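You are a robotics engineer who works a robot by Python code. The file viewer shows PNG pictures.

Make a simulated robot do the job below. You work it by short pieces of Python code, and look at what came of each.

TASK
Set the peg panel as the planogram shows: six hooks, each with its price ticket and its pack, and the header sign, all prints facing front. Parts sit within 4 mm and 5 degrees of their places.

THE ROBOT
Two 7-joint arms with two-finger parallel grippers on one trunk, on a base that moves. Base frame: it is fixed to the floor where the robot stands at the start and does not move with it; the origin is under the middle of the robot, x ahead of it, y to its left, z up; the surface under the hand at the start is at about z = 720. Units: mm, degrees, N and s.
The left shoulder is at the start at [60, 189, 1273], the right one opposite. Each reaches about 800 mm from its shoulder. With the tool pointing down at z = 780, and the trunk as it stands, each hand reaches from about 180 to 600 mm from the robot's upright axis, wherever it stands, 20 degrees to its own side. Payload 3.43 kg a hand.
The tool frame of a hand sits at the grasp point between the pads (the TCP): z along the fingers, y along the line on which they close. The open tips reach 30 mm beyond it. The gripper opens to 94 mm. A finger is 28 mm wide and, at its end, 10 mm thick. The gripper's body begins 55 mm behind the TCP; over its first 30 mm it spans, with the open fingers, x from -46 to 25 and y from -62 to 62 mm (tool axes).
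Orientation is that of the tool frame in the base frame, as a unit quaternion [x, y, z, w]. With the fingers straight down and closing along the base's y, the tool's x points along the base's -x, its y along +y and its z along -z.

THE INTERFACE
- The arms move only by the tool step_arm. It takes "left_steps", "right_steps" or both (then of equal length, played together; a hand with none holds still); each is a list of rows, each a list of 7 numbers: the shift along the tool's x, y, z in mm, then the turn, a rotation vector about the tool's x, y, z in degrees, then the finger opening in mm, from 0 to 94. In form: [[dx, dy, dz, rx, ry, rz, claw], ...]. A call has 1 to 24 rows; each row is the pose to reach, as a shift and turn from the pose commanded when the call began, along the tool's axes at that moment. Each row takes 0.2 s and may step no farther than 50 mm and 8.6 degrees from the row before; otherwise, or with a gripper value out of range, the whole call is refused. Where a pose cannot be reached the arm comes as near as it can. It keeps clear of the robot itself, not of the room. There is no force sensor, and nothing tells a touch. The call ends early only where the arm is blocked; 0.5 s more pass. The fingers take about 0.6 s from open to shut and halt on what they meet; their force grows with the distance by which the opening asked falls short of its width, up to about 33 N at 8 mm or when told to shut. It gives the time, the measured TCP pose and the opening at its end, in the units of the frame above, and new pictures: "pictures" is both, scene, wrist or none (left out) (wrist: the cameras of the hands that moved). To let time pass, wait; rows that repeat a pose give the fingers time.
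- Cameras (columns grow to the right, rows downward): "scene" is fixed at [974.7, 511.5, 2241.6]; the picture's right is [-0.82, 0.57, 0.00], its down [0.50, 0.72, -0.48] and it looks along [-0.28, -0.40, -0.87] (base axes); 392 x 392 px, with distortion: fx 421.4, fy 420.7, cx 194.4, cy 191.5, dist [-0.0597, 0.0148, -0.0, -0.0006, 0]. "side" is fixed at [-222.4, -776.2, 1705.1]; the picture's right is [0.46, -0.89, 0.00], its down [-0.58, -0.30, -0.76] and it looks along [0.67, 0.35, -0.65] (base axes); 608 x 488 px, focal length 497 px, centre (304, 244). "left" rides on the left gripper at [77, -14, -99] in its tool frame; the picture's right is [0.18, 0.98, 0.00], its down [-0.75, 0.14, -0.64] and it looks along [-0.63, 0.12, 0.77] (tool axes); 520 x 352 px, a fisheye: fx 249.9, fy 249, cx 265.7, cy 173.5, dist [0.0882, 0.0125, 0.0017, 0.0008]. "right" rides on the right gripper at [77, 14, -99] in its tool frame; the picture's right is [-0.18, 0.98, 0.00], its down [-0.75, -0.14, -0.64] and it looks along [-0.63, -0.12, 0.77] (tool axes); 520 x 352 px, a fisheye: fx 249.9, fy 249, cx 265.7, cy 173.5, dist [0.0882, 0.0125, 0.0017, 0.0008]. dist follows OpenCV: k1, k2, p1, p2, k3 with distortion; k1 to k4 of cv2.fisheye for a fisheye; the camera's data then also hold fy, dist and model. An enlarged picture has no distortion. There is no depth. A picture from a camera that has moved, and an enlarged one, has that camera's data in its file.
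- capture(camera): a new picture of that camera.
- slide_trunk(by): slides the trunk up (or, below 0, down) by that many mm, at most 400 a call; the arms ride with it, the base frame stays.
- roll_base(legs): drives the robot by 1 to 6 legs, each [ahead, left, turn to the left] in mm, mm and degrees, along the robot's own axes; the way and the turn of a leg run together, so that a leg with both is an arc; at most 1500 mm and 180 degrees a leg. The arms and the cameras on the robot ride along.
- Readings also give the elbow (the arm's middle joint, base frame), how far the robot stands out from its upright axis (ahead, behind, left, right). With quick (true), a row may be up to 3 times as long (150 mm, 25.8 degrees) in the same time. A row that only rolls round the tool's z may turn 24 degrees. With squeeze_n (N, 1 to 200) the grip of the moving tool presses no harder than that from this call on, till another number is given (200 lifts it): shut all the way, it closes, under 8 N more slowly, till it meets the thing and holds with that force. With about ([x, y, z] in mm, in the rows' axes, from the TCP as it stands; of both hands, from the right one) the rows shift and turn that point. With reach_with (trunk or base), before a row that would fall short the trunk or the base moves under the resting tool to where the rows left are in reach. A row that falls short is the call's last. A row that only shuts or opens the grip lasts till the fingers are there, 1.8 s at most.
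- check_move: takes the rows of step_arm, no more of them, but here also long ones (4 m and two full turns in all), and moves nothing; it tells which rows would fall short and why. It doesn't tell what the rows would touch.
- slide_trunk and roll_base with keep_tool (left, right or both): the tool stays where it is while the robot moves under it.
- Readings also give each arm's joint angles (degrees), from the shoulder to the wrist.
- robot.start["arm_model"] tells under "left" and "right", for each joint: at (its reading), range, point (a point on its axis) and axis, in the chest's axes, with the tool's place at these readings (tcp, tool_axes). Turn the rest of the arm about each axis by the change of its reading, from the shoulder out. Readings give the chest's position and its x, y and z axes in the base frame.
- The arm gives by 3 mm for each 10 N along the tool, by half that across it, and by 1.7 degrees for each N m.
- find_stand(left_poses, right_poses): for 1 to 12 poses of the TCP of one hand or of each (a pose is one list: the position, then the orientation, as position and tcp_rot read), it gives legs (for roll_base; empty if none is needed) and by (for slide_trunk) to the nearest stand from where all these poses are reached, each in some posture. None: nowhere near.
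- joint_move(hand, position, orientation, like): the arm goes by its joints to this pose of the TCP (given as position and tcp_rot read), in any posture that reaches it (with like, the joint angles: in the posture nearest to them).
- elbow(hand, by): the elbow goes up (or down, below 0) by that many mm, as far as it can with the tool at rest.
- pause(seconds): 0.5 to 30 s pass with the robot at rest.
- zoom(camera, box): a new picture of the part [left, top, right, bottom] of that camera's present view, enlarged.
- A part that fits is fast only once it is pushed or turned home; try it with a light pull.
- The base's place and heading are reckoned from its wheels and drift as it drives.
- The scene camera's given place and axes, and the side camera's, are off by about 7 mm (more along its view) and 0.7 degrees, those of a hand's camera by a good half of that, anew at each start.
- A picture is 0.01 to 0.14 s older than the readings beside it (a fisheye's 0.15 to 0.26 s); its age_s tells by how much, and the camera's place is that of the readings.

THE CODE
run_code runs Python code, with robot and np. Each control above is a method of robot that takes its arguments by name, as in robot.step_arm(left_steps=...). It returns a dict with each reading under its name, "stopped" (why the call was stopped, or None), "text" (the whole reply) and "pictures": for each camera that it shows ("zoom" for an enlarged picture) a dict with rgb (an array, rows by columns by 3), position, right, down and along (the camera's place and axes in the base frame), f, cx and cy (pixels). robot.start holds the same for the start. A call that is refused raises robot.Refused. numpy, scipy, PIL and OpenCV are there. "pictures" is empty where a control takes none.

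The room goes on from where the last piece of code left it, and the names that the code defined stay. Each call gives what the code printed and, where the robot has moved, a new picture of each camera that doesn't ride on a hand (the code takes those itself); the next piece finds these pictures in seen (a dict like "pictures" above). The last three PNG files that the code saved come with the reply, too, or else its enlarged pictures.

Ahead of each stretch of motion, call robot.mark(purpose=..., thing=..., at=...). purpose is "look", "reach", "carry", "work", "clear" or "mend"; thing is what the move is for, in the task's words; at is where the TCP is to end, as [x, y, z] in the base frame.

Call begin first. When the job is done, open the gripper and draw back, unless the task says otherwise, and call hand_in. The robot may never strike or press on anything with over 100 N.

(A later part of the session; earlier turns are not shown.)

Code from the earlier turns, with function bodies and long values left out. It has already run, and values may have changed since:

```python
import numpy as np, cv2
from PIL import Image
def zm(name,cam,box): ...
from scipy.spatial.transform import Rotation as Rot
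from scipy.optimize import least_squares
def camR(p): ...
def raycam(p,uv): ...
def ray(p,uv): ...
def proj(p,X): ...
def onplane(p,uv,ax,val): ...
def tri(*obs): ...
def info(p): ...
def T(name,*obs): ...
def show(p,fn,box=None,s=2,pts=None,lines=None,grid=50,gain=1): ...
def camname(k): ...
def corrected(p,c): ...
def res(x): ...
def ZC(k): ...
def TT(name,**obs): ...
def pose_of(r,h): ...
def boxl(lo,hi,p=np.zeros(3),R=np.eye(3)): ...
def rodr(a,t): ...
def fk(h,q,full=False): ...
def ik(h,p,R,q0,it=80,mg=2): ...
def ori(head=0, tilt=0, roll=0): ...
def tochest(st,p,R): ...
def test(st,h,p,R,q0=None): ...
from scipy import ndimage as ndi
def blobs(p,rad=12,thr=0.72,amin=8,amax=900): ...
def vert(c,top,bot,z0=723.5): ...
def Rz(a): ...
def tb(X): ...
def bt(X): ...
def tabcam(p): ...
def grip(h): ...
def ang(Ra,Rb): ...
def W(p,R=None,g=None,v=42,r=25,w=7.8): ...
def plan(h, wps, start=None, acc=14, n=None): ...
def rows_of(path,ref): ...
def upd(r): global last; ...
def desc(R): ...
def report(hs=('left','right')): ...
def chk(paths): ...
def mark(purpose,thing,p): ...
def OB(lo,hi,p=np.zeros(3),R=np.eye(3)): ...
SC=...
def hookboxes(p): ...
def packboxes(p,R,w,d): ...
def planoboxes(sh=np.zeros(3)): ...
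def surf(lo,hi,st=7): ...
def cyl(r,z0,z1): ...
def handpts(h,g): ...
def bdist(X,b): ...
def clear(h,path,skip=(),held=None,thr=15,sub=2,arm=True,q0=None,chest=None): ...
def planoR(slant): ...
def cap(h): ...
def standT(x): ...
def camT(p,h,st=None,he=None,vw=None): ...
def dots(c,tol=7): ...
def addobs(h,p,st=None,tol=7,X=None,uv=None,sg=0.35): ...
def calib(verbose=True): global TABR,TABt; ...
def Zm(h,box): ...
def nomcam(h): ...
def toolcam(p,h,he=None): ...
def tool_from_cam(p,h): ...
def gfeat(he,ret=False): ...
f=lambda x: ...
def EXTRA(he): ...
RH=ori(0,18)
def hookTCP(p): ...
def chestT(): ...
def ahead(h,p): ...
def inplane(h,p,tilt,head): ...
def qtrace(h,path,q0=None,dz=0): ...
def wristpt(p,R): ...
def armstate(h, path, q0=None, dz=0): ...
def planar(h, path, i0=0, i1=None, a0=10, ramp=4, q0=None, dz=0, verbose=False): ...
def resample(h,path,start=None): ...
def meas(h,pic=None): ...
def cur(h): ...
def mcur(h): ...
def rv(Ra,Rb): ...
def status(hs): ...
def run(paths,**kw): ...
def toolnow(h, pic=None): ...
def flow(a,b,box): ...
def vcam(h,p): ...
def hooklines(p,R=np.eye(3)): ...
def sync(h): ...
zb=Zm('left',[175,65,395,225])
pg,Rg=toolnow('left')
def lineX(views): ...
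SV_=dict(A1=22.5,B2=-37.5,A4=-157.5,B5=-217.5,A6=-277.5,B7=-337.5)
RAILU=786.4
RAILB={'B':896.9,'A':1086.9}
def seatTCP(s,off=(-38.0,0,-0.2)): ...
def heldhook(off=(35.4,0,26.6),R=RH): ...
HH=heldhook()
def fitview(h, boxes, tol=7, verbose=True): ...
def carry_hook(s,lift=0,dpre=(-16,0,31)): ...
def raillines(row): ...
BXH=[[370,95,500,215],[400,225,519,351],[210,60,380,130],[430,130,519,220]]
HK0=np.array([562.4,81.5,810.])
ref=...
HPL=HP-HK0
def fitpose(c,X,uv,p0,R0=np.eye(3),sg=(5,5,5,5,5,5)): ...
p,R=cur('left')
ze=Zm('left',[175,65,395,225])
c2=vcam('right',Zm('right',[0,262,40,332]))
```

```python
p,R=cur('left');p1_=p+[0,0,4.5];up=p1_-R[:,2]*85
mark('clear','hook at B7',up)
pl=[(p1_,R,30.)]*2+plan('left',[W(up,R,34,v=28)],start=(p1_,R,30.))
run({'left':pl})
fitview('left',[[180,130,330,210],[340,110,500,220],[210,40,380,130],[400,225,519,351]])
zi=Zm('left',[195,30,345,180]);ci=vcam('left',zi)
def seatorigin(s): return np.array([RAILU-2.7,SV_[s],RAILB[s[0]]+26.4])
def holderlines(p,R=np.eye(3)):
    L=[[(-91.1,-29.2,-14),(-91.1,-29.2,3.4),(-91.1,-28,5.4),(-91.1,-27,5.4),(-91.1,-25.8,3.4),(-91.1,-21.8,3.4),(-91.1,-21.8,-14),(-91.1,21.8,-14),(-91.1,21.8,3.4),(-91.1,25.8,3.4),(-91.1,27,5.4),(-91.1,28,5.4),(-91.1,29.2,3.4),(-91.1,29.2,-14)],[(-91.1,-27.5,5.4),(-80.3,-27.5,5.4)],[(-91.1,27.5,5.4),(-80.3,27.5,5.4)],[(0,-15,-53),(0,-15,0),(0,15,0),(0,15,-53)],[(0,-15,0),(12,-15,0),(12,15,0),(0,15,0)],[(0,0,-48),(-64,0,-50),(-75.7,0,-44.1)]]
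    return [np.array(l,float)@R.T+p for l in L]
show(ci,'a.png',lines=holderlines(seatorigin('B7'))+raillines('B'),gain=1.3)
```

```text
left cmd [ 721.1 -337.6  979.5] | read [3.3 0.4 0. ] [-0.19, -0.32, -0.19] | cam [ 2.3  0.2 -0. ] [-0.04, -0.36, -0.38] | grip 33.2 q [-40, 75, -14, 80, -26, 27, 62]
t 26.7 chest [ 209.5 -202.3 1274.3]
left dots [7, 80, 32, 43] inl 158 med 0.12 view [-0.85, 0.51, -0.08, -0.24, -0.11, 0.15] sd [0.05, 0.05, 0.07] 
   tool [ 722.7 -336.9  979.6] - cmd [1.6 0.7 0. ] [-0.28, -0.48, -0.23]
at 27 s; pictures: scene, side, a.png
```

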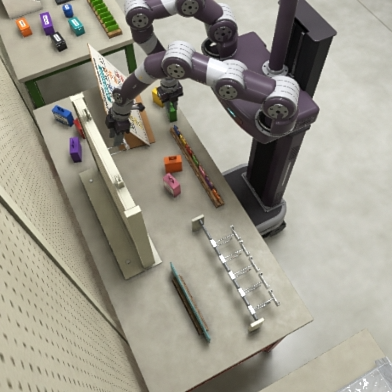

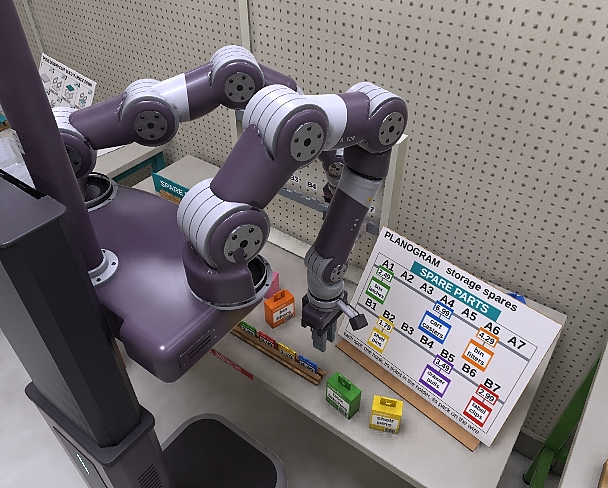

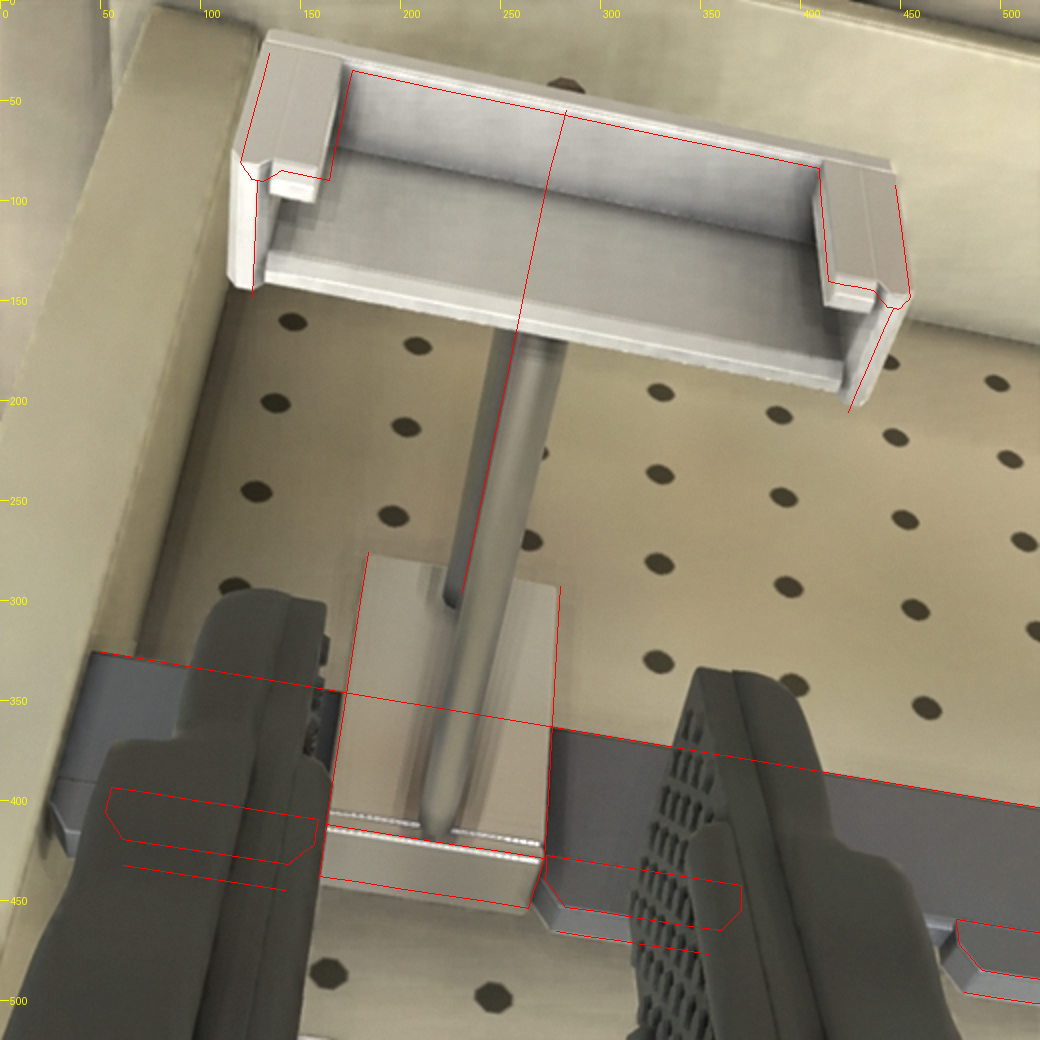

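```python
def edgefit(c,segs,p0,R0=np.eye(3),sg=(4,4,4,2,2,2),srch=(9,5,3),verbose=True,minmag=2.0,extra=None):
    # fit a rigid wire model to image edges; c: camera or list of cameras
    cs=c if isinstance(c,list) else [c];x=np.zeros(6)
    Gs=[cv2.GaussianBlur(cc['rgb'].astype(np.float32),(0,0),0.9) for cc in cs]
    S=[];D=[]
    for a,b in segs:
        a=np.array(a,float);b=np.array(b,float);n=max(2,int(np.linalg.norm(b-a)/1.2))
        for t in np.linspace(.12,.88,n): S.append(a+t*(b-a));D.append((b-a)/np.linalg.norm(b-a))
    S=np.array(S);D=np.array(D)
    def tf(x,X): return X@(Rot.from_rotvec(np.radians(x[3:])).as_matrix()@R0).T+p0+x[:3]
    for w in srch:
        M=[]
        for cc,G in zip(cs,Gs):
            uv=proj(cc,tf(x,S));t=proj(cc,tf(x,S+D*.1))-uv;t/=np.linalg.norm(t,axis=1,keepdims=True);n=np.c_[-t[:,1],t[:,0]]
            k=np.arange(-w-1,w+1.01,.5);pts=uv[:,None]+n[:,None]*k[None,:,None]
            prof=np.stack([ndi.map_coordinates(G[...,ch],[pts[...,1],pts[...,0]],order=1,mode='nearest') for ch in range(3)],-1)
            gr=np.linalg.norm(prof[:,4:]-prof[:,:-4],axis=2)/2/1.73;kk=k[2:-2]
            j=np.argmax(gr*np.exp(-(kk/(1.3*w))**2),1);ok=(gr[np.arange(len(j)),j]>minmag)&(uv>3).all(1)&(uv[:,0]<G.shape[1]-3)&(uv[:,1]<G.shape[0]-3)
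            M.append((cc,ok,uv+n*kk[j][:,None],n))
        def f(x):
            r=np.concatenate([((proj(cc,tf(x,S[ok]))-m[ok])*n[ok]).sum(1) for cc,ok,m,n in M])/0.8
            return np.r_[np.sign(r)*np.sqrt(np.log1p(r*r)*1.5),x/sg]
        s=least_squares(f,x);x=s.x
    sd=np.sqrt(np.diag(np.linalg.inv(s.jac.T@s.jac)));R=Rot.from_rotvec(np.radians(x[3:])).as_matrix()@R0
    if verbose: print('fit',p0+x[:3],'d',np.round(x,2).tolist(),'sd',np.round(sd,2).tolist(),'n',len(s.fun)-6,'inl',round(float((np.abs(s.fun[:-6])<1.2).mean()),2))
    return p0+x[:3],R
def seglines(segs,p,R): return [np.array(s,float)@R.T+p for s in segs]
show(ci,'a.png',box=(100,5,300,175),s=5,grid=20,gain=1.3);show(ci,'b.png',box=(380,60,480,220),s=5,grid=20,gain=1.3)
```

```text
at 27 s; pictures: a.png, b.png
```

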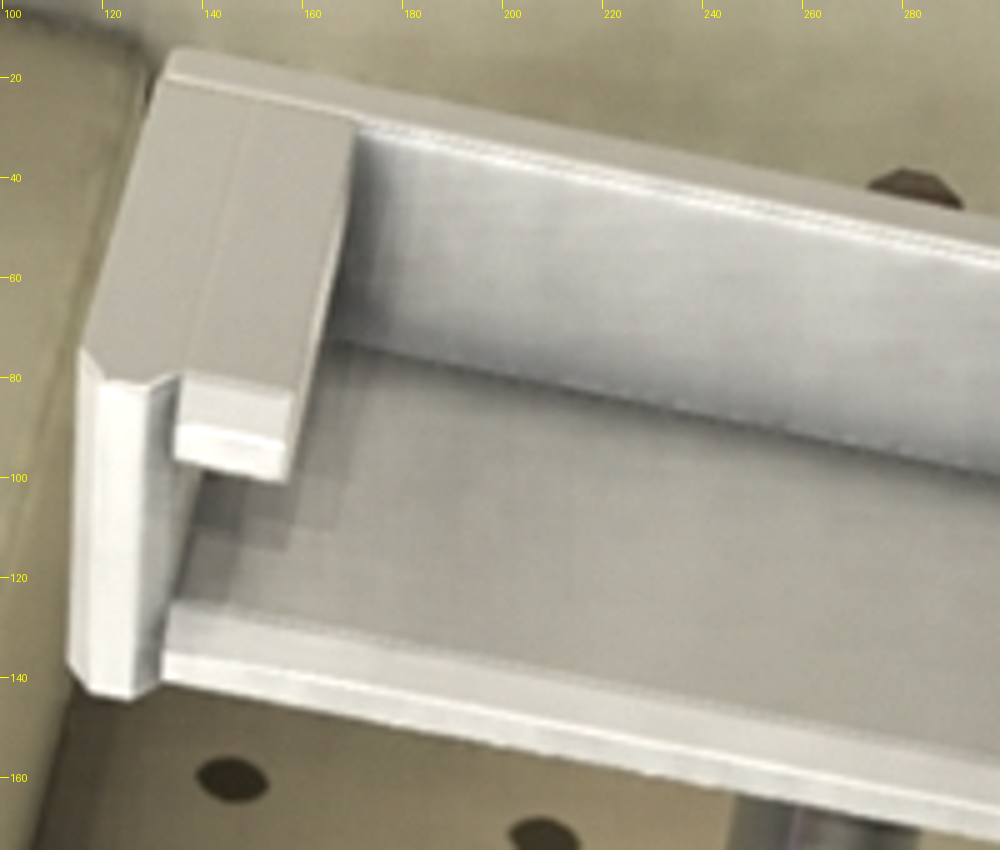

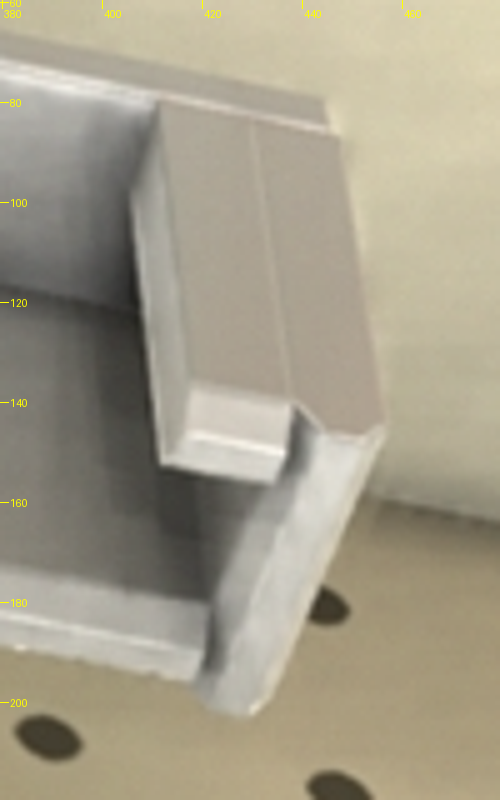

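```python
c2old=c2
fitview('right',[[0,190,130,310],[30,290,90,351]])
c2=vcam('right',Zm('right',[0,262,40,332]))
a=np.hstack([c2old['rgb'][150:350,0:300],c2['rgb'][150:350,0:300]]);Image.fromarray(np.clip(a*1.7,0,255).astype(np.uint8)).resize((1500,500),Image.BICUBIC).save('a.png')
now=[(170.5,29),(411,79.5),(131.5,20),(447.5,87),(115,73.5),(456.5,143.5),(135.5,79),(438,140.3),(125.5,144.3),(430,202.5)]
hp,hR=fitpose(ci,HPL[:10],np.array(now),seatorigin('B7'),sg=(5,5,5,2,.7,2))
print(hp+hR@[-85.7,0,5.4])
zs_=Zm('left',[215,120,305,200]);cs_=vcam('left',zs_)
show(cs_,'b.png',gain=1.5,s=1.7)
c3=vcam('right',Zm('right',[10,290,80,351]));show(c3,'c.png',lines=holderlines(hp,hR),gain=1.2,s=1.7)
```

```text
right dots [32, 6] inl 36 med 0.1 view [-0.75, 0.28, 2.63, -0.07, -0.16, -0.07] sd [0.33, 0.35, 0.35] 
   tool [ 448.4 -450.3  889.8] - cmd [-1.6 -0.3 -0.2] [-0.1, -0.21, -0.47]
pose [ 781.5 -337.5  926.3] rot [0.38, -0.52, 0.29] sd [0.08, 0.18, 0.34, 0.2, 0.19, 0.13] res 1.1
[ 695.8 -338.   930.9]
at 27 s; pictures: a.png, b.png, c.png
```

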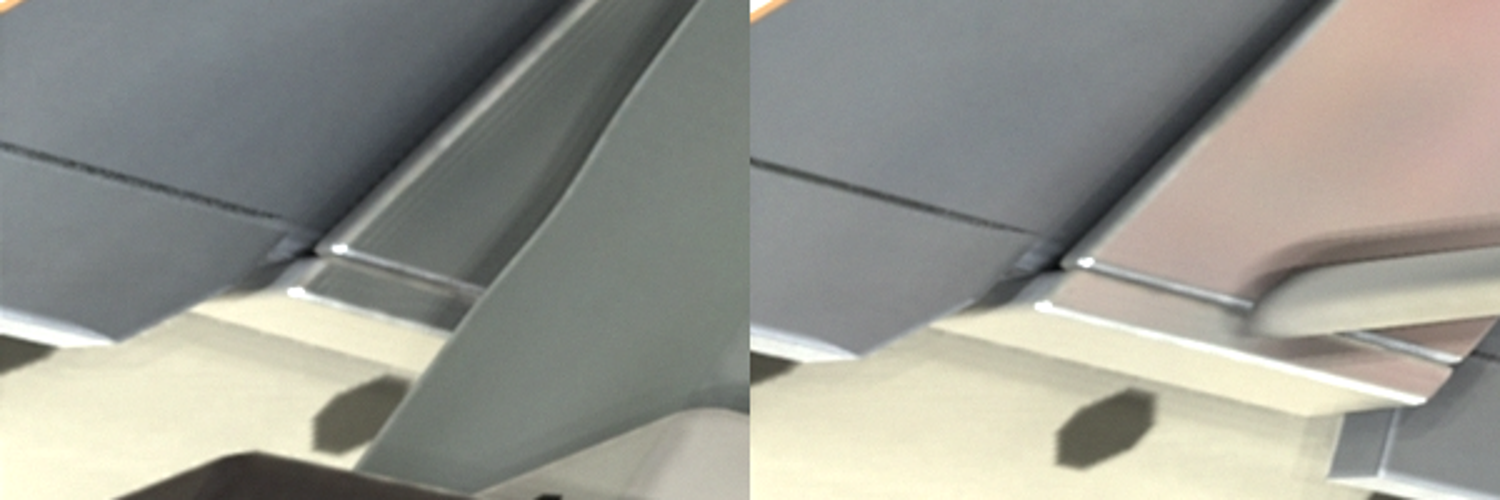

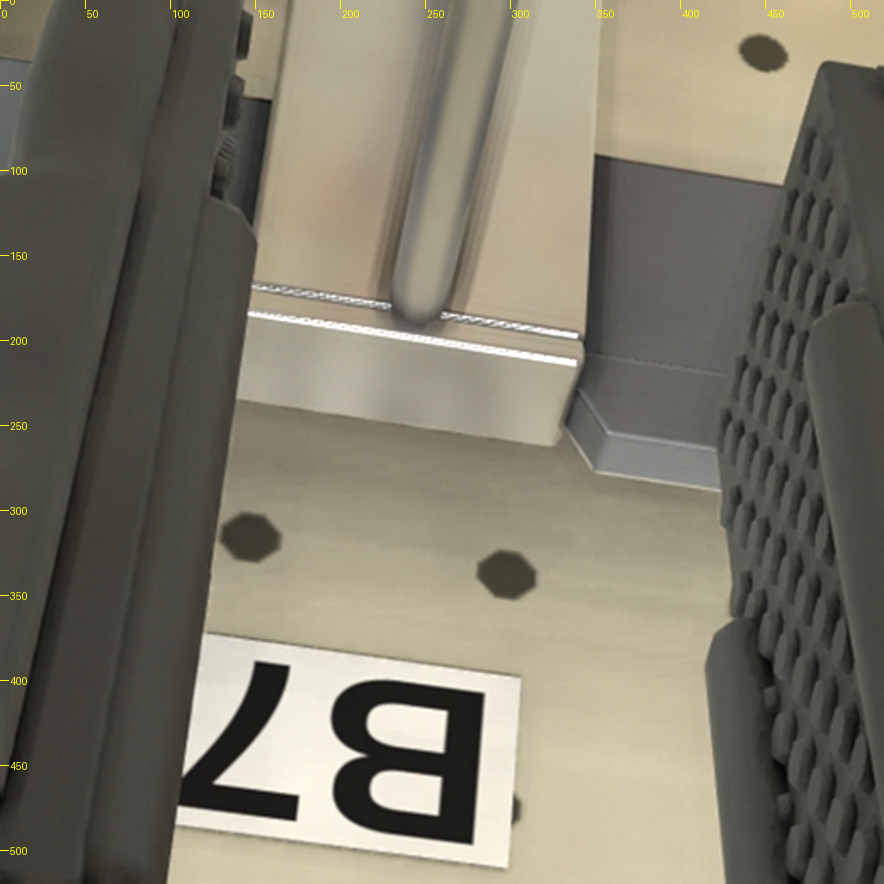

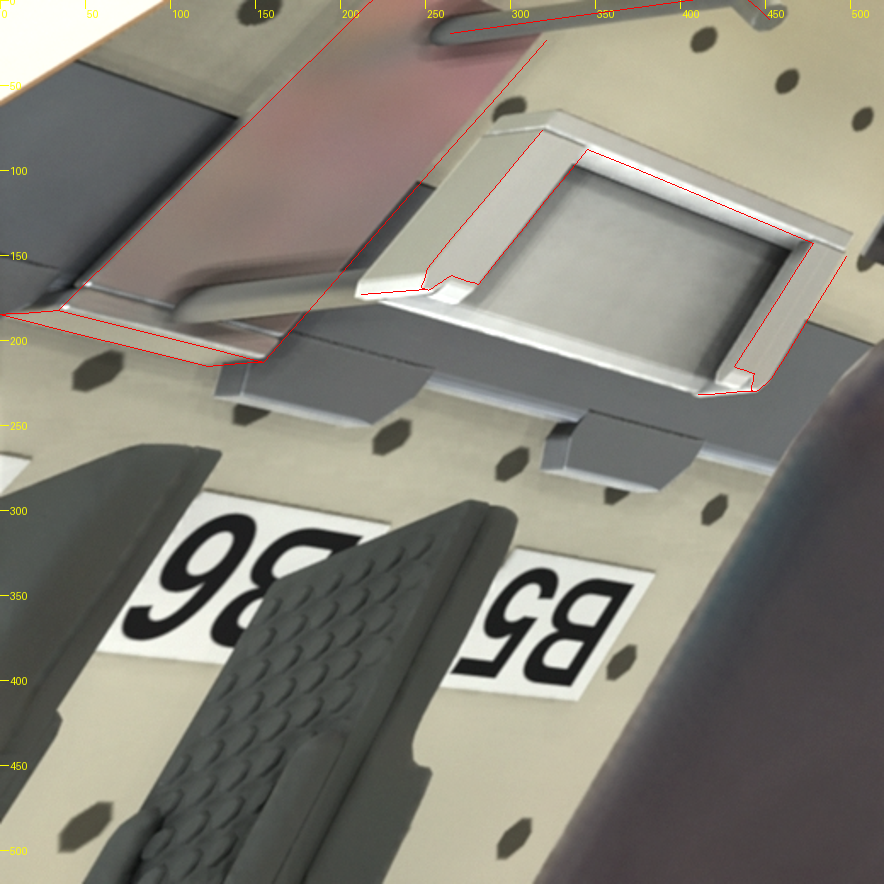

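```python
def seatorigin(s): return np.array([781.6,SV_[s],RAILB[s[0]]+29.1])
SC['hkB7']=hookboxes(seatorigin('B7'))
hk=[np.array([562.6,81.3+68.5*i,810.]) for i in range(6)]
REFUV=np.array([uv for uv,_ in ref],float)
def grad(p):
    g=cv2.GaussianBlur(cv2.cvtColor(p['rgb'],cv2.COLOR_RGB2GRAY).astype(np.float32),(0,0),1.0);g=np.log(g+15)
    return np.sqrt(np.hypot(cv2.Sobel(g,cv2.CV_32F,1,0),cv2.Sobel(g,cv2.CV_32F,0,1)))
def track(a,b,uvs,hs=13,sr=28):
    A=np.pad(grad(a),80,mode='edge');B=np.pad(grad(b),80,mode='edge');out=[];ms=[]
    for uv in uvs:
        x,y=np.round(uv).astype(int)+80
        r=cv2.matchTemplate(B[y-hs-sr:y+hs+sr+1,x-hs-sr:x+hs+sr+1],A[y-hs:y+hs+1,x-hs:x+hs+1],cv2.TM_CCOEFF_NORMED);_,m,_,l=cv2.minMaxLoc(r);d=np.array(l,float)
        if 0<l[0]<2*sr and 0<l[1]<2*sr:
            d+=[.5*(r[l[1],l[0]-1]-r[l[1],l[0]+1])/(r[l[1],l[0]-1]+r[l[1],l[0]+1]-2*m),.5*(r[l[1]-1,l[0]]-r[l[1]+1,l[0]])/(r[l[1]-1,l[0]]+r[l[1]+1,l[0]]-2*m)]
        out.append(uv+d-sr);ms.append(m)
    return np.array(out),np.array(ms)
HOOK_T0=(Rg.T@(HK0-pg),Rg.T)     # hook in the tool frame at the first grasp
def fitrob(c,X,uv,p0,R0,sg):
    def f(x):
        e=(proj(c,X@(Rot.from_rotvec(np.radians(x[3:])).as_matrix()@R0).T+p0+x[:3])-uv)/0.7;n=np.linalg.norm(e,axis=1,keepdims=True)
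        return np.r_[(e*np.sqrt(2*np.log1p(n**2/2))/np.maximum(n,1e-9)).ravel(),x/sg]
    def g(x): return np.r_[((proj(c,X@(Rot.from_rotvec(np.radians(x[3:])).as_matrix()@R0).T+p0+x[:3])-uv)/0.7).ravel(),x/sg]
    s=least_squares(g,np.zeros(6),loss='soft_l1');s=least_squares(f,s.x);R=Rot.from_rotvec(np.radians(s.x[3:])).as_matrix()@R0
    return p0+s.x[:3],R,np.linalg.norm(proj(c,X@R.T+p0+s.x[:3])-uv,axis=1)
def hook_in_hand():
    z=Zm('left',[175,65,395,225]);uv,m=track(zb,z,REFUV);ok=m>0.55
    p,R,e=fitrob(toolcam(z,'left'),HPL[ok],uv[ok],*HOOK_T0,np.array([4,1,4,3,3,1.]))
    print('hook in hand: offset',np.round(RH@p,2).tolist(),'turn',rv(RH@R,np.eye(3)),'match',np.round(m,2).tolist(),'res',np.round(e,1));return p,R,z
def fetch_hook(i,first=None):
    g=hookTCP(hk[i])+[.8,0,0];p,R=cur('left');up=g-RH[:,2]*85
    wps=(first or [])+[W(up,RH,32,r=30),W(g,RH,20,v=20)]
    path=plan('left',wps);i1=max(k for k,x in enumerate(path) if np.linalg.norm(x[0]-g)>125)+1
    path=resample('left',planar('left',path,i1=i1))+[(g,RH,0.)]
    return path
sync('left')
pl=fetch_hook(1,[W(cur('left')[0]+[-45,40,8],RH,r=30)]);clear('left',pl[:-1],thr=12);r=chk({'left':pl})
if 'every row' in r['text']:
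    mark('reach','hook for B5',pl[-1][0]);run({'left':pl});hT,hRT,z=hook_in_hand();show(z,'a.png',s=1.5,gain=1.3)
```

```text
sync left [1.6 0.7 0. ] [-0.28, -0.48, -0.23]
left clear: {('fing', 'hook1'): (6.0, 19), ('body', 'hook1'): (11.7, 19), ('body', 'hook2'): (11.7, 19)} | ik err 0.0 q [40.0, 86.0, 7.0, 108.0, -20.0, -36.0, -22.0]
check: 21 rows; every row is in reach
left cmd [525.4 149.8 783. ] | read [-0.6 -0.3  2. ] [0.33, 0.31, -0.1] | cam [-1.1 -0.3  3.6] [0.28, 0.34, -0.26] | grip 8.3 q [40, 81, 15, 104, -20, -35, -22]
t 31.6 chest [ 209.3 -200.6 1274.5]
hook in hand: offset [38.65, 0.05, 26.59] turn [0.14, 1.43, -0.04] match [0.96, 0.94, 0.86, 0.87, 0.58, 0.82, 0.69, 0.93, 0.5, 0.77, 0.93] res [0.3 0.4 0.4 0.8 3.1 0.4 3.4 0.2 0.9 0.4]
at 32 s; pictures: scene, side, a.png
```

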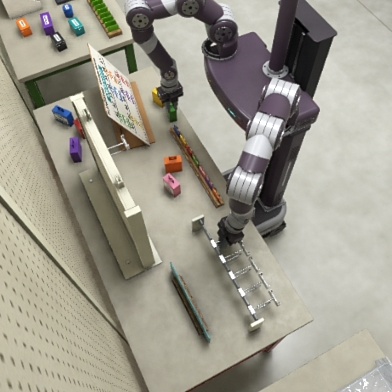

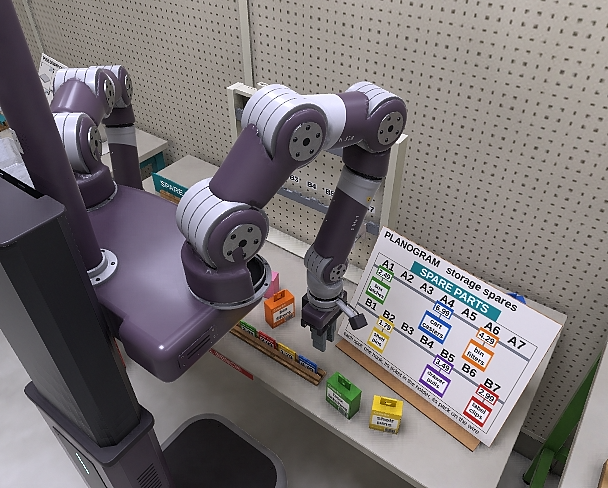

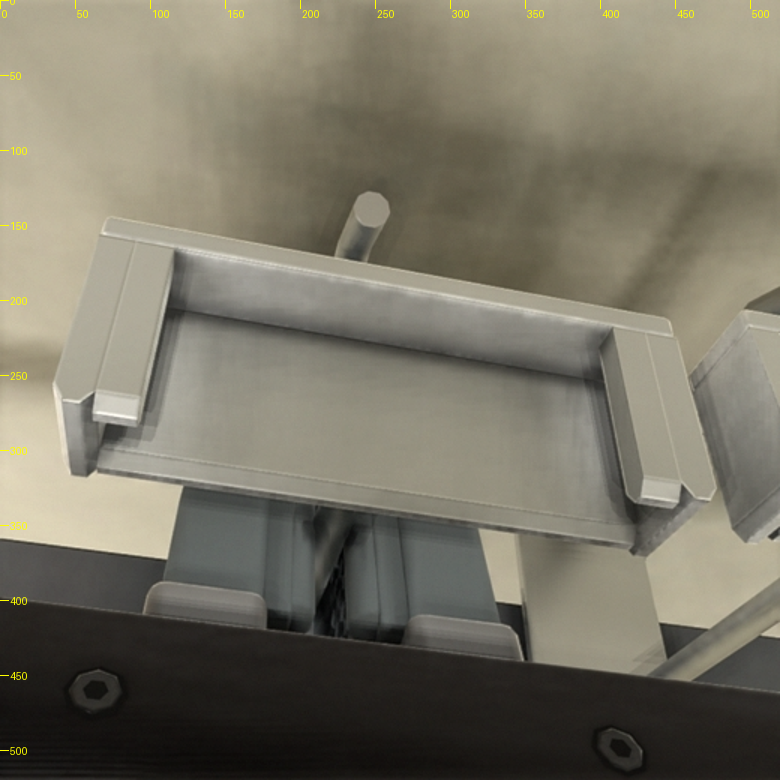

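```python
def hook_in_hand():
    z=Zm('left',[175,65,395,225]);c=toolcam(z,'left');uv,m=track(zb,z,REFUV,hs=16,sr=50)
    d=np.median((uv-REFUV)[m>np.median(m)-1e-6],0);ok=(m>0.5)&(np.linalg.norm(uv-REFUV-d,axis=1)<22)
    p,R,e=fitrob(c,HPL[ok],uv[ok],*HOOK_T0,np.array([5,1,5,3,3,1.]))
    pr_=proj(c,HPL@R.T+p);out=[];ms=[]
    A=np.pad(grad(zb),80,mode='edge');B=np.pad(grad(z),80,mode='edge');hs=11;sr=4
    for a,b in zip(REFUV,pr_):
        ai=np.round(a).astype(int)+80;bi=np.round(b).astype(int)+80
        r=cv2.matchTemplate(B[bi[1]-hs-sr:bi[1]+hs+sr+1,bi[0]-hs-sr:bi[0]+hs+sr+1],A[ai[1]-hs:ai[1]+hs+1,ai[0]-hs:ai[0]+hs+1],cv2.TM_CCOEFF_NORMED)
        r=cv2.resize(r,None,fx=5,fy=5,interpolation=cv2.INTER_CUBIC);_,mm,_,l=cv2.minMaxLoc(r);out.append(bi+(np.array(l)-2)/5-sr+a-ai);ms.append(mm)
    uv=np.array(out);m=np.array(ms);ok=m>0.5
    p,R,e=fitrob(c,HPL[ok],uv[ok],*HOOK_T0,np.array([5,1,5,3,3,1.]))
    print('hook in hand: offset',np.round(RH@p,2).tolist(),'turn',rv(RH@R,np.eye(3)),'match',np.round(m,2).tolist(),'res',np.round(e,1));return p,R,z
HPITCH=Rot.from_euler('y',0.5,degrees=True).as_matrix()
def hook_target(s,hT,hRT):
    R=HPITCH@hRT.T;return seatorigin(s)-R@hT,R
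def carry_hook(s,hT,hRT,dpre=(-8,0,31),mids=None):
    p,R=cur('left');tp,tR=hook_target(s,hT,hRT);pre=tp+dpre
    mid=pre+[-55,np.clip(0.3*(p[1]-pre[1]),-70,70),0]
    wp=[W(p+[0,0,28],R,v=9,r=4),W(p+[-3,0,100],R,v=30,r=30)]+(mids or [])+[W(mid,tR,r=40),W(pre,tR,v=22)]
    path=plan('left',wp)
    i0=next(i for i,x in enumerate(path) if x[0][2]>p[2]+70)
    return resample('left',planar('left',path,i0=i0))
hT,hRT,z=hook_in_hand()
del SC['hook1']
pl=carry_hook('B5',hT,hRT);clear('left',pl,held=HH,thr=12);r=chk({'left':pl})
if 'every row' in r['text']:
    mark('carry','hook for B5',hook_target('B5',hT,hRT)[0]);run({'left':pl});BXH2=[[370,95,500,215],[400,225,519,351],[210,60,380,130],[60,70,190,195]]
    fitview('left',BXH2);hT,hRT,z=hook_in_hand();show(vcam('left',z),'a.png',s=1.5,gain=1.3,lines=raillines('B'))
```

```text
hook in hand: offset [38.69, 0.05, 26.24] turn [-0.07, 1.72, -0.08] match [0.97, 0.97, 0.89, 0.88, 0.9, 0.86, 0.98, 0.97, 0.48, 0.75, 0.99] res [0.5 0.6 0.5 0.3 0.4 0.3 0.2 0.4 0.7 0.3]
left clear: {('held', 'rack'): (-0.8, 0), ('held', 'rails'): (6.9, 18.5)} | ik err 0.0 q [-27.0, 69.0, -1.0, 88.0, -54.0, 11.0, 80.0]
check: 20 rows; left hand would fall short: row 20 (row 20: the arm can't take that pose from this posture; short by 6.0 mm and 7.0 degrees; another posture of the arm reaches the last pose; with reach_with the robot looks for a place from which the rows are in reach)
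at 32 s; pictures: scene, side, 205_zoom.png
```

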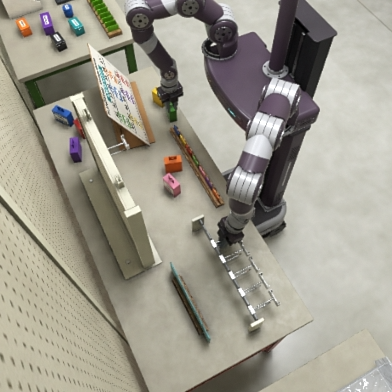

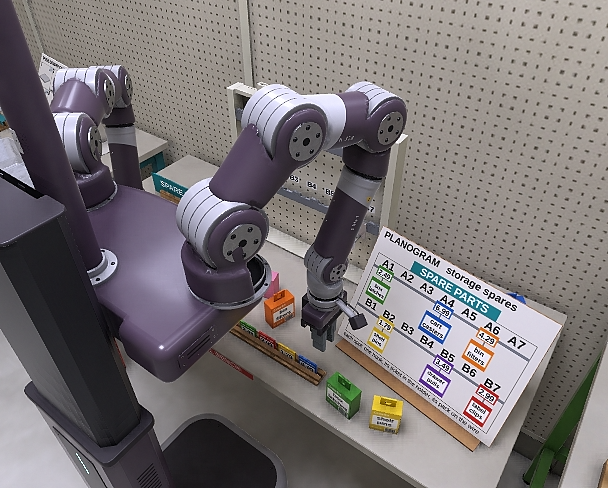

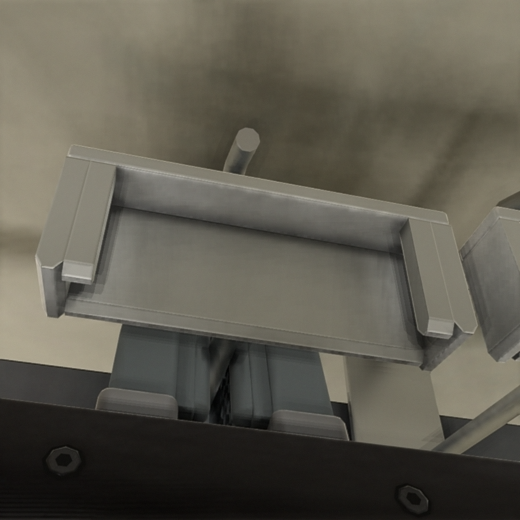

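```python
for dz in (-200,-150,-100,-50,0,50,100):
    out=[]
    for n,p in [('h1',hookTCP(hk[1])),('h3',hookTCP(hk[3])),('h5',hookTCP(hk[5]))]+[(s,hook_target(s,hT,hRT)[0]+[0,0,k]) for s in ('B5','B2','A6','A4','A1') for k in (0,31)]:
        p0=cur('left')[0];path=[(p0+(p-p0)*t,RH,0) for t in np.linspace(0,1,12)]
        st=armstate('left',path,dz=dz)[-1];cp,_=chestT();d=np.linalg.norm(wristpt(p,RH)-(cp+[59,189,dz]))
        out.append('%s %d/%d(%d)'%(n,st[0],st[1],d))
    print(dz,' '.join(out))
```

```text
-200 h1 -23/-11(269) h3 0/-15(368) h5 25/-16(485) B5 25/7(460) B5 29/7(463) B2 16/0(413) B2 21/0(415) A6 61/9(533) A6 68/9(545) A4 52/5(484) A4 58/5(498) A1 48/-1(463) A1 54/-1(478)
-150 h1 -28/-11(291) h3 -4/-15(384) h5 22/-16(498) B5 19/7(461) B5 23/7(460) B2 9/1(413) B2 13/0(412) A6 52/9(515) A6 58/9(525) A4 43/5(465) A4 48/5(476) A1 39/-1(442) A1 45/-1(455)
-100 h1 -32/-11(319) h3 -7/-15(406) h5 20/-16(515) B5 14/7(467) B5 17/7(463) B2 4/1(420) B2 7/1(415) A6 44/9(502) A6 49/9(509) A4 34/5(450) A4 39/5(458) A1 30/-1(427) A1 36/-1(436)
-50 h1 -34/-11(352) h3 -9/-15(432) h5 20/-16(536) B5 10/7(478) B5 13/7(471) B2 0/1(432) B2 2/1(424) A6 37/9(493) A6 41/9(498) A4 26/5(440) A4 31/5(446) A1 22/-1(417) A1 27/-1(423)
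0 h1 -33/-11(388) h3 -9/-15(462) h5 22/-16(560) B5 8/7(494) B5 9/7(484) B2 -3/1(450) B2 -1/1(438) A6 30/9(490) A6 34/9(491) A4 19/5(436) A4 24/5(438) A1 15/-1(413) A1 19/-1(415)
50 h1 -32/-11(428) h3 -7/-15(496) h5 31/-16(588) B5 7/7(514) B5 7/7(501) B2 -5/1(472) B2 -4/1(458) A6 25/9(491) A6 28/9(490) A4 13/5(438) A4 17/5(436) A1 8/-1(415) A1 12/-1(413)
100 h1 -29/-11(469) h3 -3/-15(532) h5 29/-16(619) B5 8/7(539) B5 7/7(523) B2 -5/1(499) B2 -5/1(482) A6 20/9(498) A6 23/9(493) A4 8/5(446) A4 11/5(440) A1 3/-1(423) A1 6/-1(417)
at 32 s; pictures: none, as the robot has not moved
```

```python
p,R=cur('left')
mark('carry','hook for B5',hook_target('B5',hT,hRT)[0])
run({'left':plan('left',[W(p+[0,0,28],R,v=9,r=4),W(p+[-3,0,75],R,v=30,r=20),W(p+[20,-40,110],R)])})
r=upd(robot.slide_trunk(by=-160,keep_tool='both'));print(r['text'][:200],r['stopped']);status(['left','right'])
hT,hRT,z=hook_in_hand()
```

```text
left cmd [545.4 109.8 893. ] | read [-0.9  1.4  1.7] [0.21, 0.17, -0.01] | cam [-0.2 -0.9  2.1] [0.28, 0.34, -0.04] | grip 8.3 q [30, 60, 17, 122, -15, -36, -16]
t 34.3 chest [ 209.4 -200.2 1274.6]
t: 36.8
left_position: [553.0, 38.1, 892.0]
left_tcp_rot: [0.068, 0.985, -0.01, 0.156]
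left_grip_width: 8.3
left_joint angles: [29.6, 56.9, 17.5, 123.2, -15.3, -34.4, -15.4]
left_elbow: [535.0, 64.6,  None
left cmd [545.4 109.8 893. ] | read [-0.8  0.4  2.1] [0.21, 0.17, -0.01] | cam [-0.7  0.2  3.6] [0.21, 0.41, 0.03] | grip 8.3 q [30, 57, 18, 123, -15, -34, -15]
right cmd [ 450. -450.  890.] | read [-1.8  0.6  1.6] [0.05, 0.07, -0.48] | cam [-2.   1.5  0.6] [-0.04, -0.02, -0.44] | grip 21.0 q [18, 40, 47, 116, 0, -23, -108]
t 36.8 chest [ 208.  -200.5 1264. ]
hook in hand: offset [38.76, 0.11, 26.18] turn [-0.03, 1.74, 0.09] match [0.99, 0.98, 0.68, 0.72, 0.47, 0.75, 0.99, 0.98, 0.59, 0.14, 0.99] res [0.2 1.1 0.1 2.  0.2 0.6 0.4 0.6 0.1]
at 37 s; pictures: scene, side, 213_zoom.png
```

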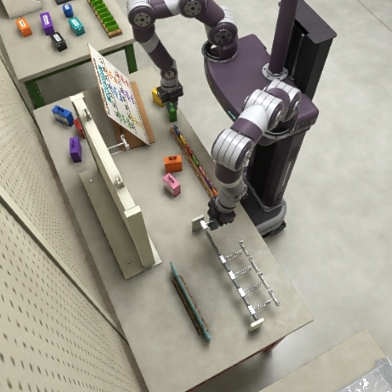

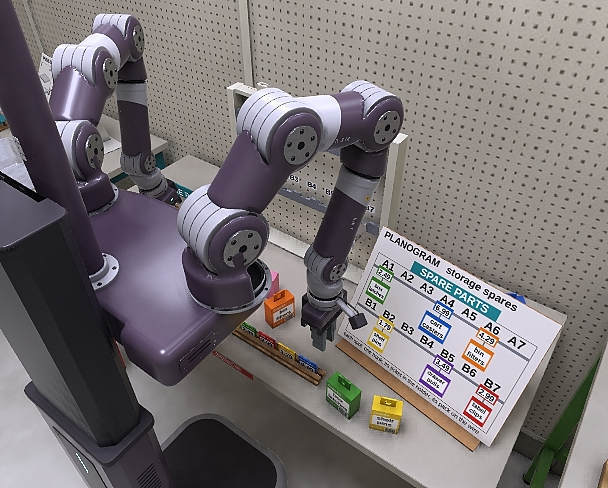

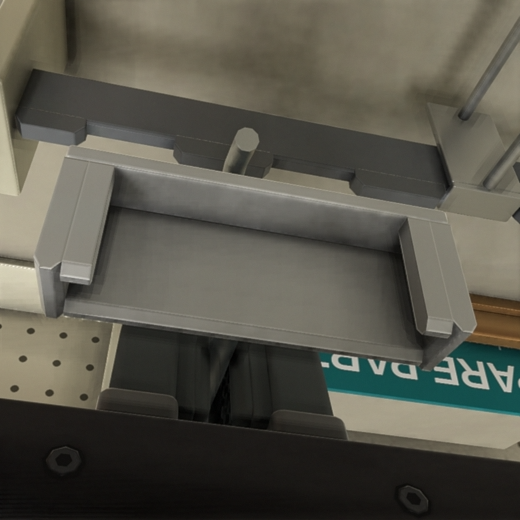

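```python
print(r['text'])
```

```text
t: 36.8
left_position: [553.0, 38.1, 892.0]
left_tcp_rot: [0.068, 0.985, -0.01, 0.156]
left_grip_width: 8.3
left_joint angles: [29.6, 56.9, 17.5, 123.2, -15.3, -34.4, -15.4]
left_elbow: [535.0, 64.6, 1359.3]
right_position: [380.8, -503.0, 889.4]
right_tcp_rot: [-0.654, 0.757, -0.001, 0.0]
right_grip_width: 21.0
right_joint angles: [18.1, 39.6, 47.0, 115.6, 0.1, -22.6, -107.8]
right_elbow: [443.7, -532.5, 1358.0]
right hand out of reach, approached as far as the arm can: row 1
trunk travel left (down, up): [-833.0, 157.0]
robot x, y, heading: [176.7, -223.8, -8.3]
stands out: [391.0, 262.0, 401.0, 352.0]
chest position: [176.1, -222.6, 1260.6]
chest axes: [[0.99, -0.141, -0.0015], [0.141, 0.99, -0.0003], [0.0015, 0.0001, 1.0]]
at 37 s; pictures: none, as the robot has not moved
```

```python
def carry2(s,hT,hRT,dpre=(-8,0,31),vend=12,back=40,side=25,a0=10,ramp=4,pl_=True):
    p,R=cur('left');tp,tR=hook_target(s,hT,hRT);pre=tp+dpre
    mid=pre+[-back,side,0]
    path=plan('left',[W(mid,tR,r=25),W(pre,tR,v=vend)])
    return resample('left',planar('left',path,a0=a0,ramp=ramp,verbose=True)) if pl_ else path
for kw in (dict(),dict(vend=7),dict(pl_=False)):
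    pl=carry2('B5',hT,hRT,**kw);print(kw);q=qtrace('left',pl[-9:] if False else pl) if kw==dict(vend=7) else None;chk({'left':pl})
```

```text
a [-34. -35. -34. -32. -29. -24. -19. -13.  -7.  -3.  -1.   1.   4.   6.   7.] b [-8. -7. -5. -2.  0.  3.  5.  6.  7.  8.  8.  9.  9.  9.  9.]
{}
check: 15 rows; every row is in reach
a [-34. -35. -34. -32. -29. -24. -19. -13.  -8.  -4.  -2.  -0.   1.   2.   3.   5.   6.   7.] b [-8. -7. -5. -2.  0.  3.  5.  6.  7.  8.  8.  8.  9.  9.  9.  9.  9.  9.]
{'vend': 7}
   0 [549. 102. 894.] [ 28.  57.  18. 123. -15. -35. -14.] 0.0
   1 [559.  83. 896.] [ 23.  57.  18. 123. -12. -35. -11.] 0.0
   2 [574.  52. 900.] [ 15.  56.  17. 123.  -8. -35.  -7.] 0.0
   3 [592.  16. 904.] [  6.  56.  16. 122.  -4. -32.  -3.] 0.0
   4 [610. -20. 909.] [ -2.  56.  14. 121.   1. -29.   1.] 0.0
   5 [628. -56. 913.] [ -8.  56.  12. 118.   5. -25.   3.] 0.0
   6 [646. -92. 918.] [-13.  57.  10. 115.   7. -20.   6.] 0.0
   7 [ 664. -128.  922.] [-17.  58.   8. 110.   4. -14.  12.] 0.0
   8 [ 680. -161.  926.] [-20.  59.   5. 105.  -0.  -8.  19.] 0.0
   9 [ 692. -182.  929.] [-22.  61.   4. 102.  -0.  -4.  21.] 0.0
   10 [ 698. -191.  929.] [-22.  62.   3. 100.  -0.  -2.  21.] 0.0
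   11 [ 703. -196.  930.] [-23.  62.   2.  99.  -0.  -1.  22.] 0.0
   12 [ 708. -200.  930.] [-23.  63.   2.  97.  -0.   0.  22.] 0.0
   13 [ 714. -204.  930.] [-23.  64.   1.  96.   0.   1.  22.] 0.0
   14 [ 719. -207.  930.] [-23.  65.   1.  94.   0.   3.  22.] 0.0
   15 [ 725. -211.  930.] [-23.  65.   0.  92.   0.   4.  22.] 0.0
   16 [ 731. -214.  930.] [-23.  66.  -1.  91.   0.   5.  22.] 0.0
   17 [ 735. -217.  930.] [-27.  76. -19.  98. -52.  11.  77.] 0.0
check: 18 rows; every row is in reach
{'pl_': False}
check: 15 rows; every row is in reach
at 37 s; pictures: scene, side
```

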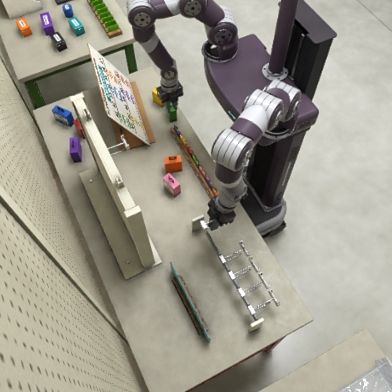

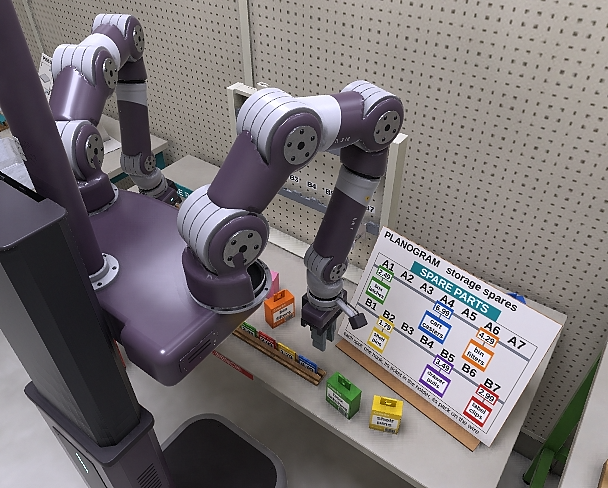

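```python
pl=carry2('B5',hT,hRT,pl_=False,vend=16);tp,tR=hook_target('B5',hT,hRT)
full=pl+[(tp+[0,0,31],tR,0),(tp+[0,0,15],tR,0),(tp,tR,0),(tp-tR[:,2]*40,tR,0),(tp-tR[:,2]*85,tR,0)]
qtrace('left',full[-8:],q0=clear('left',pl[:-3],held=HH));r=chk({'left':full})
BXH2=[[370,95,500,215],[400,225,519,351],[210,60,380,130],[60,70,190,195]]
if 'every row' in r['text']:
    run({'left':pl})
    fitview('left',BXH2);hT,hRT,z=hook_in_hand();show(vcam('left',z),'a.png',s=1.5,gain=1.3,lines=raillines('B'))
```

```text
left clear: {} | ik err 0.0 q [-26.0, 69.0, -11.0, 105.0, 84.0, -9.0, -59.0]
   0 [ 716. -205.  930.] [-27.  71. -13. 102. 104.  -9. -79.] 0.0
   1 [ 729. -213.  930.] [-27.  73. -13.  98. 121. -10. -96.] 0.0
   2 [ 735. -217.  930.] [ -27.   74.  -14.   96.  128.  -11. -103.] 0.0
   3 [ 743. -217.  930.] [ -26.   75.  -14.   93.  134.  -12. -109.] 0.0
   4 [ 743. -217.  914.] [ -26.   77.  -14.   92.  131.  -11. -106.] 0.0
   5 [ 743. -217.  899.] [ -26.   79.  -14.   90.  128.  -11. -103.] 0.0
   6 [ 730. -217.  937.] [ -27.   72.  -14.   98.  126.  -11. -100.] 0.0
   7 [ 715. -217.  979.] [ -28.   65.  -14.  105.  129.  -12. -102.] 0.0
check: 19 rows; every row is in reach
left cmd [ 735.4 -217.2  930. ] | read [-0.4  1.2  0.9] [0.37, 0.27, 0.11] | cam [1.2 1.6 1.3] [0.42, 0.33, 0.12] | grip 8.3 q [-27, 73, -13, 96, 129, -11, -104]
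t 40.6 chest [ 209.8 -201.8 1264.3]
left dots [40, 23, 18, 21] inl 97 med 0.16 view [-2.42, -0.84, 0.53, -0.07, 0.04, 0.02] sd [0.04, 0.07, 0.05] 
   tool [ 734.1 -216.5  931.7] - cmd [-1.3  0.7  1.7] [0.35, 0.37, 0.14]
hook in hand: offset [38.81, 0.13, 26.24] turn [-0.1, 1.69, 0.09] match [0.89, 0.83, 0.9, 0.62, 0.96, 0.53, 0.97, 0.96, 0.58, 0.89, 0.87] res [0.3 0.7 0.6 0.8 0.4 4.2 0.3 0.5 0.2 1.5 0.4]
at 41 s; pictures: scene, side, a.png
```

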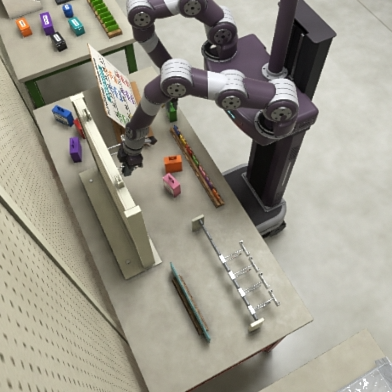

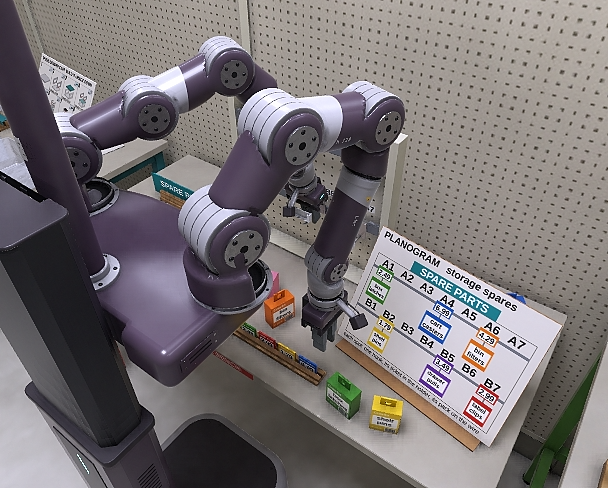

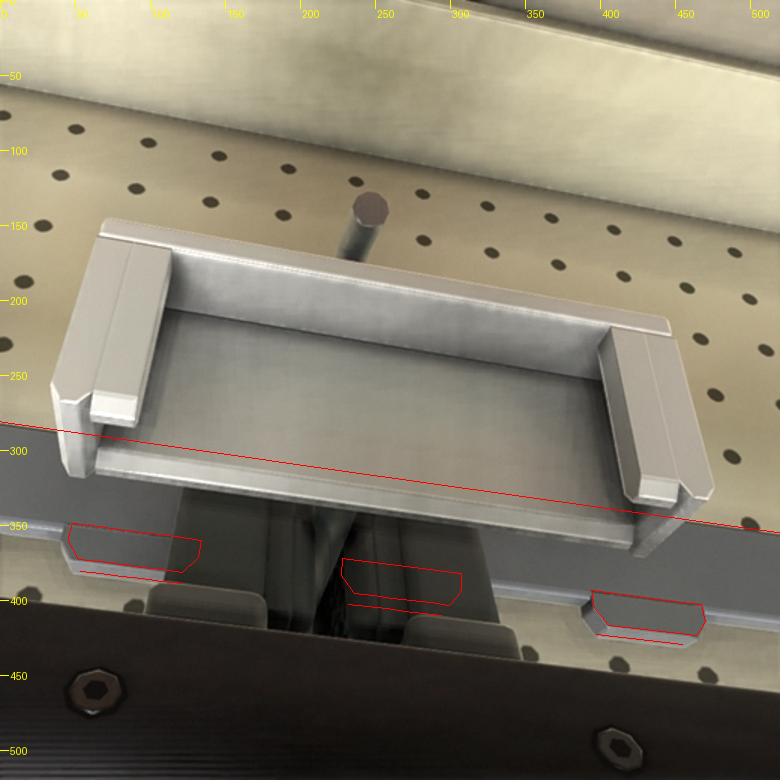

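```python
def insert_hook(s,bx=None):
    global hT,hRT
    bx=bx or BXH2
    sync('left');tp,tR=hook_target(s,hT,hRT);mark('carry','hook for '+s,tp)
    if not run({'left':plan('left',[W(tp+[.4,0,30],tR,v=7,r=2),W(tp+[.3,0,11],tR,v=6)],acc=5)}): return False
    fitview('left',bx);p,R=toolnow('left');e=p-cur('left')[0]
    if e[2]>3.2: print('does not follow');return False
    mark('work','hook for '+s+' (press home)',tp)
    run({'left':plan('left',[W(tp+[0,0,-2.6],tR,v=5)],acc=5)})
    fitview('left',bx);p,R=toolnow('left');hT,hRT,z=hook_in_hand();o=p+R@hT;print('hook origin',o,'off seat',o-seatorigin(s),rv(R@hRT,np.eye(3)))
    show(vcam('left',z),'a.png',s=1.3,gain=1.3,lines=raillines(s[0]))
    return abs(o[2]-seatorigin(s)[2])<1.5
ok=insert_hook('B5');print(ok)
```

```text
sync left [-1.3  0.7  1.7] [0.35, 0.37, 0.14]
left cmd [ 743.6 -217.2  910. ] | read [-0.   1.1 -0.4] [0.32, -0.03, 0.1] | cam [ 0.9 -0.1 -0.7] [0.29, 0.07, 0.1] | grip 8.3 q [-26, 77, -13, 91, 129, -11, -104]
t 42.0 chest [ 209.5 -201.8 1264.3]
left dots [37, 20, 15, 19] inl 91 med 0.17 view [-1.89, 1.41, 3.4, -0.03, -0.11, -0.06] sd [0.04, 0.06, 0.05] 
   tool [ 742.8 -216.   912.9] - cmd [-0.8  1.2  3. ] [0.26, -0.04, 0.03]
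left cmd [ 743.3 -217.2  896.4] | read [ 0.9 -1.7  1.4] [-0.14, -0.06, 0.03] | cam [ 1.  -1.1  0.8] [-0.18, -0.04, -0.07] | grip 8.3 q [-26, 79, -12, 89, 127, -11, -102]
t 43.2 chest [ 209.6 -201.9 1264.3]
left dots [37, 20, 7, 20] inl 84 med 0.17 view [-1.28, -0.19, 1.66, 0.37, -0.17, 0.13] sd [0.04, 0.06, 0.05] 
   tool [ 743.2 -217.8  899.3] - cmd [-0.1 -0.5  2.9] [0.19, -0.22, 0.06]
hook in hand: offset [38.84, 0.17, 25.56] turn [1.77, 2.13, 0.23] match [0.9, 0.86, 0.86, 0.66, 0.96, 0.6, 0.96, 0.97, 0.63, 0.71, 0.74] res [0.1 0.1 0.3 0.3 0.3 0.5 0.1 0.3 2.4 1.  0.1]
hook origin [ 781.4 -217.7  925.8] off seat [-0.2 -0.5 -0.2] [2.06, 0.73, 0.22]
True
at 43 s; pictures: scene, side, a.png
```

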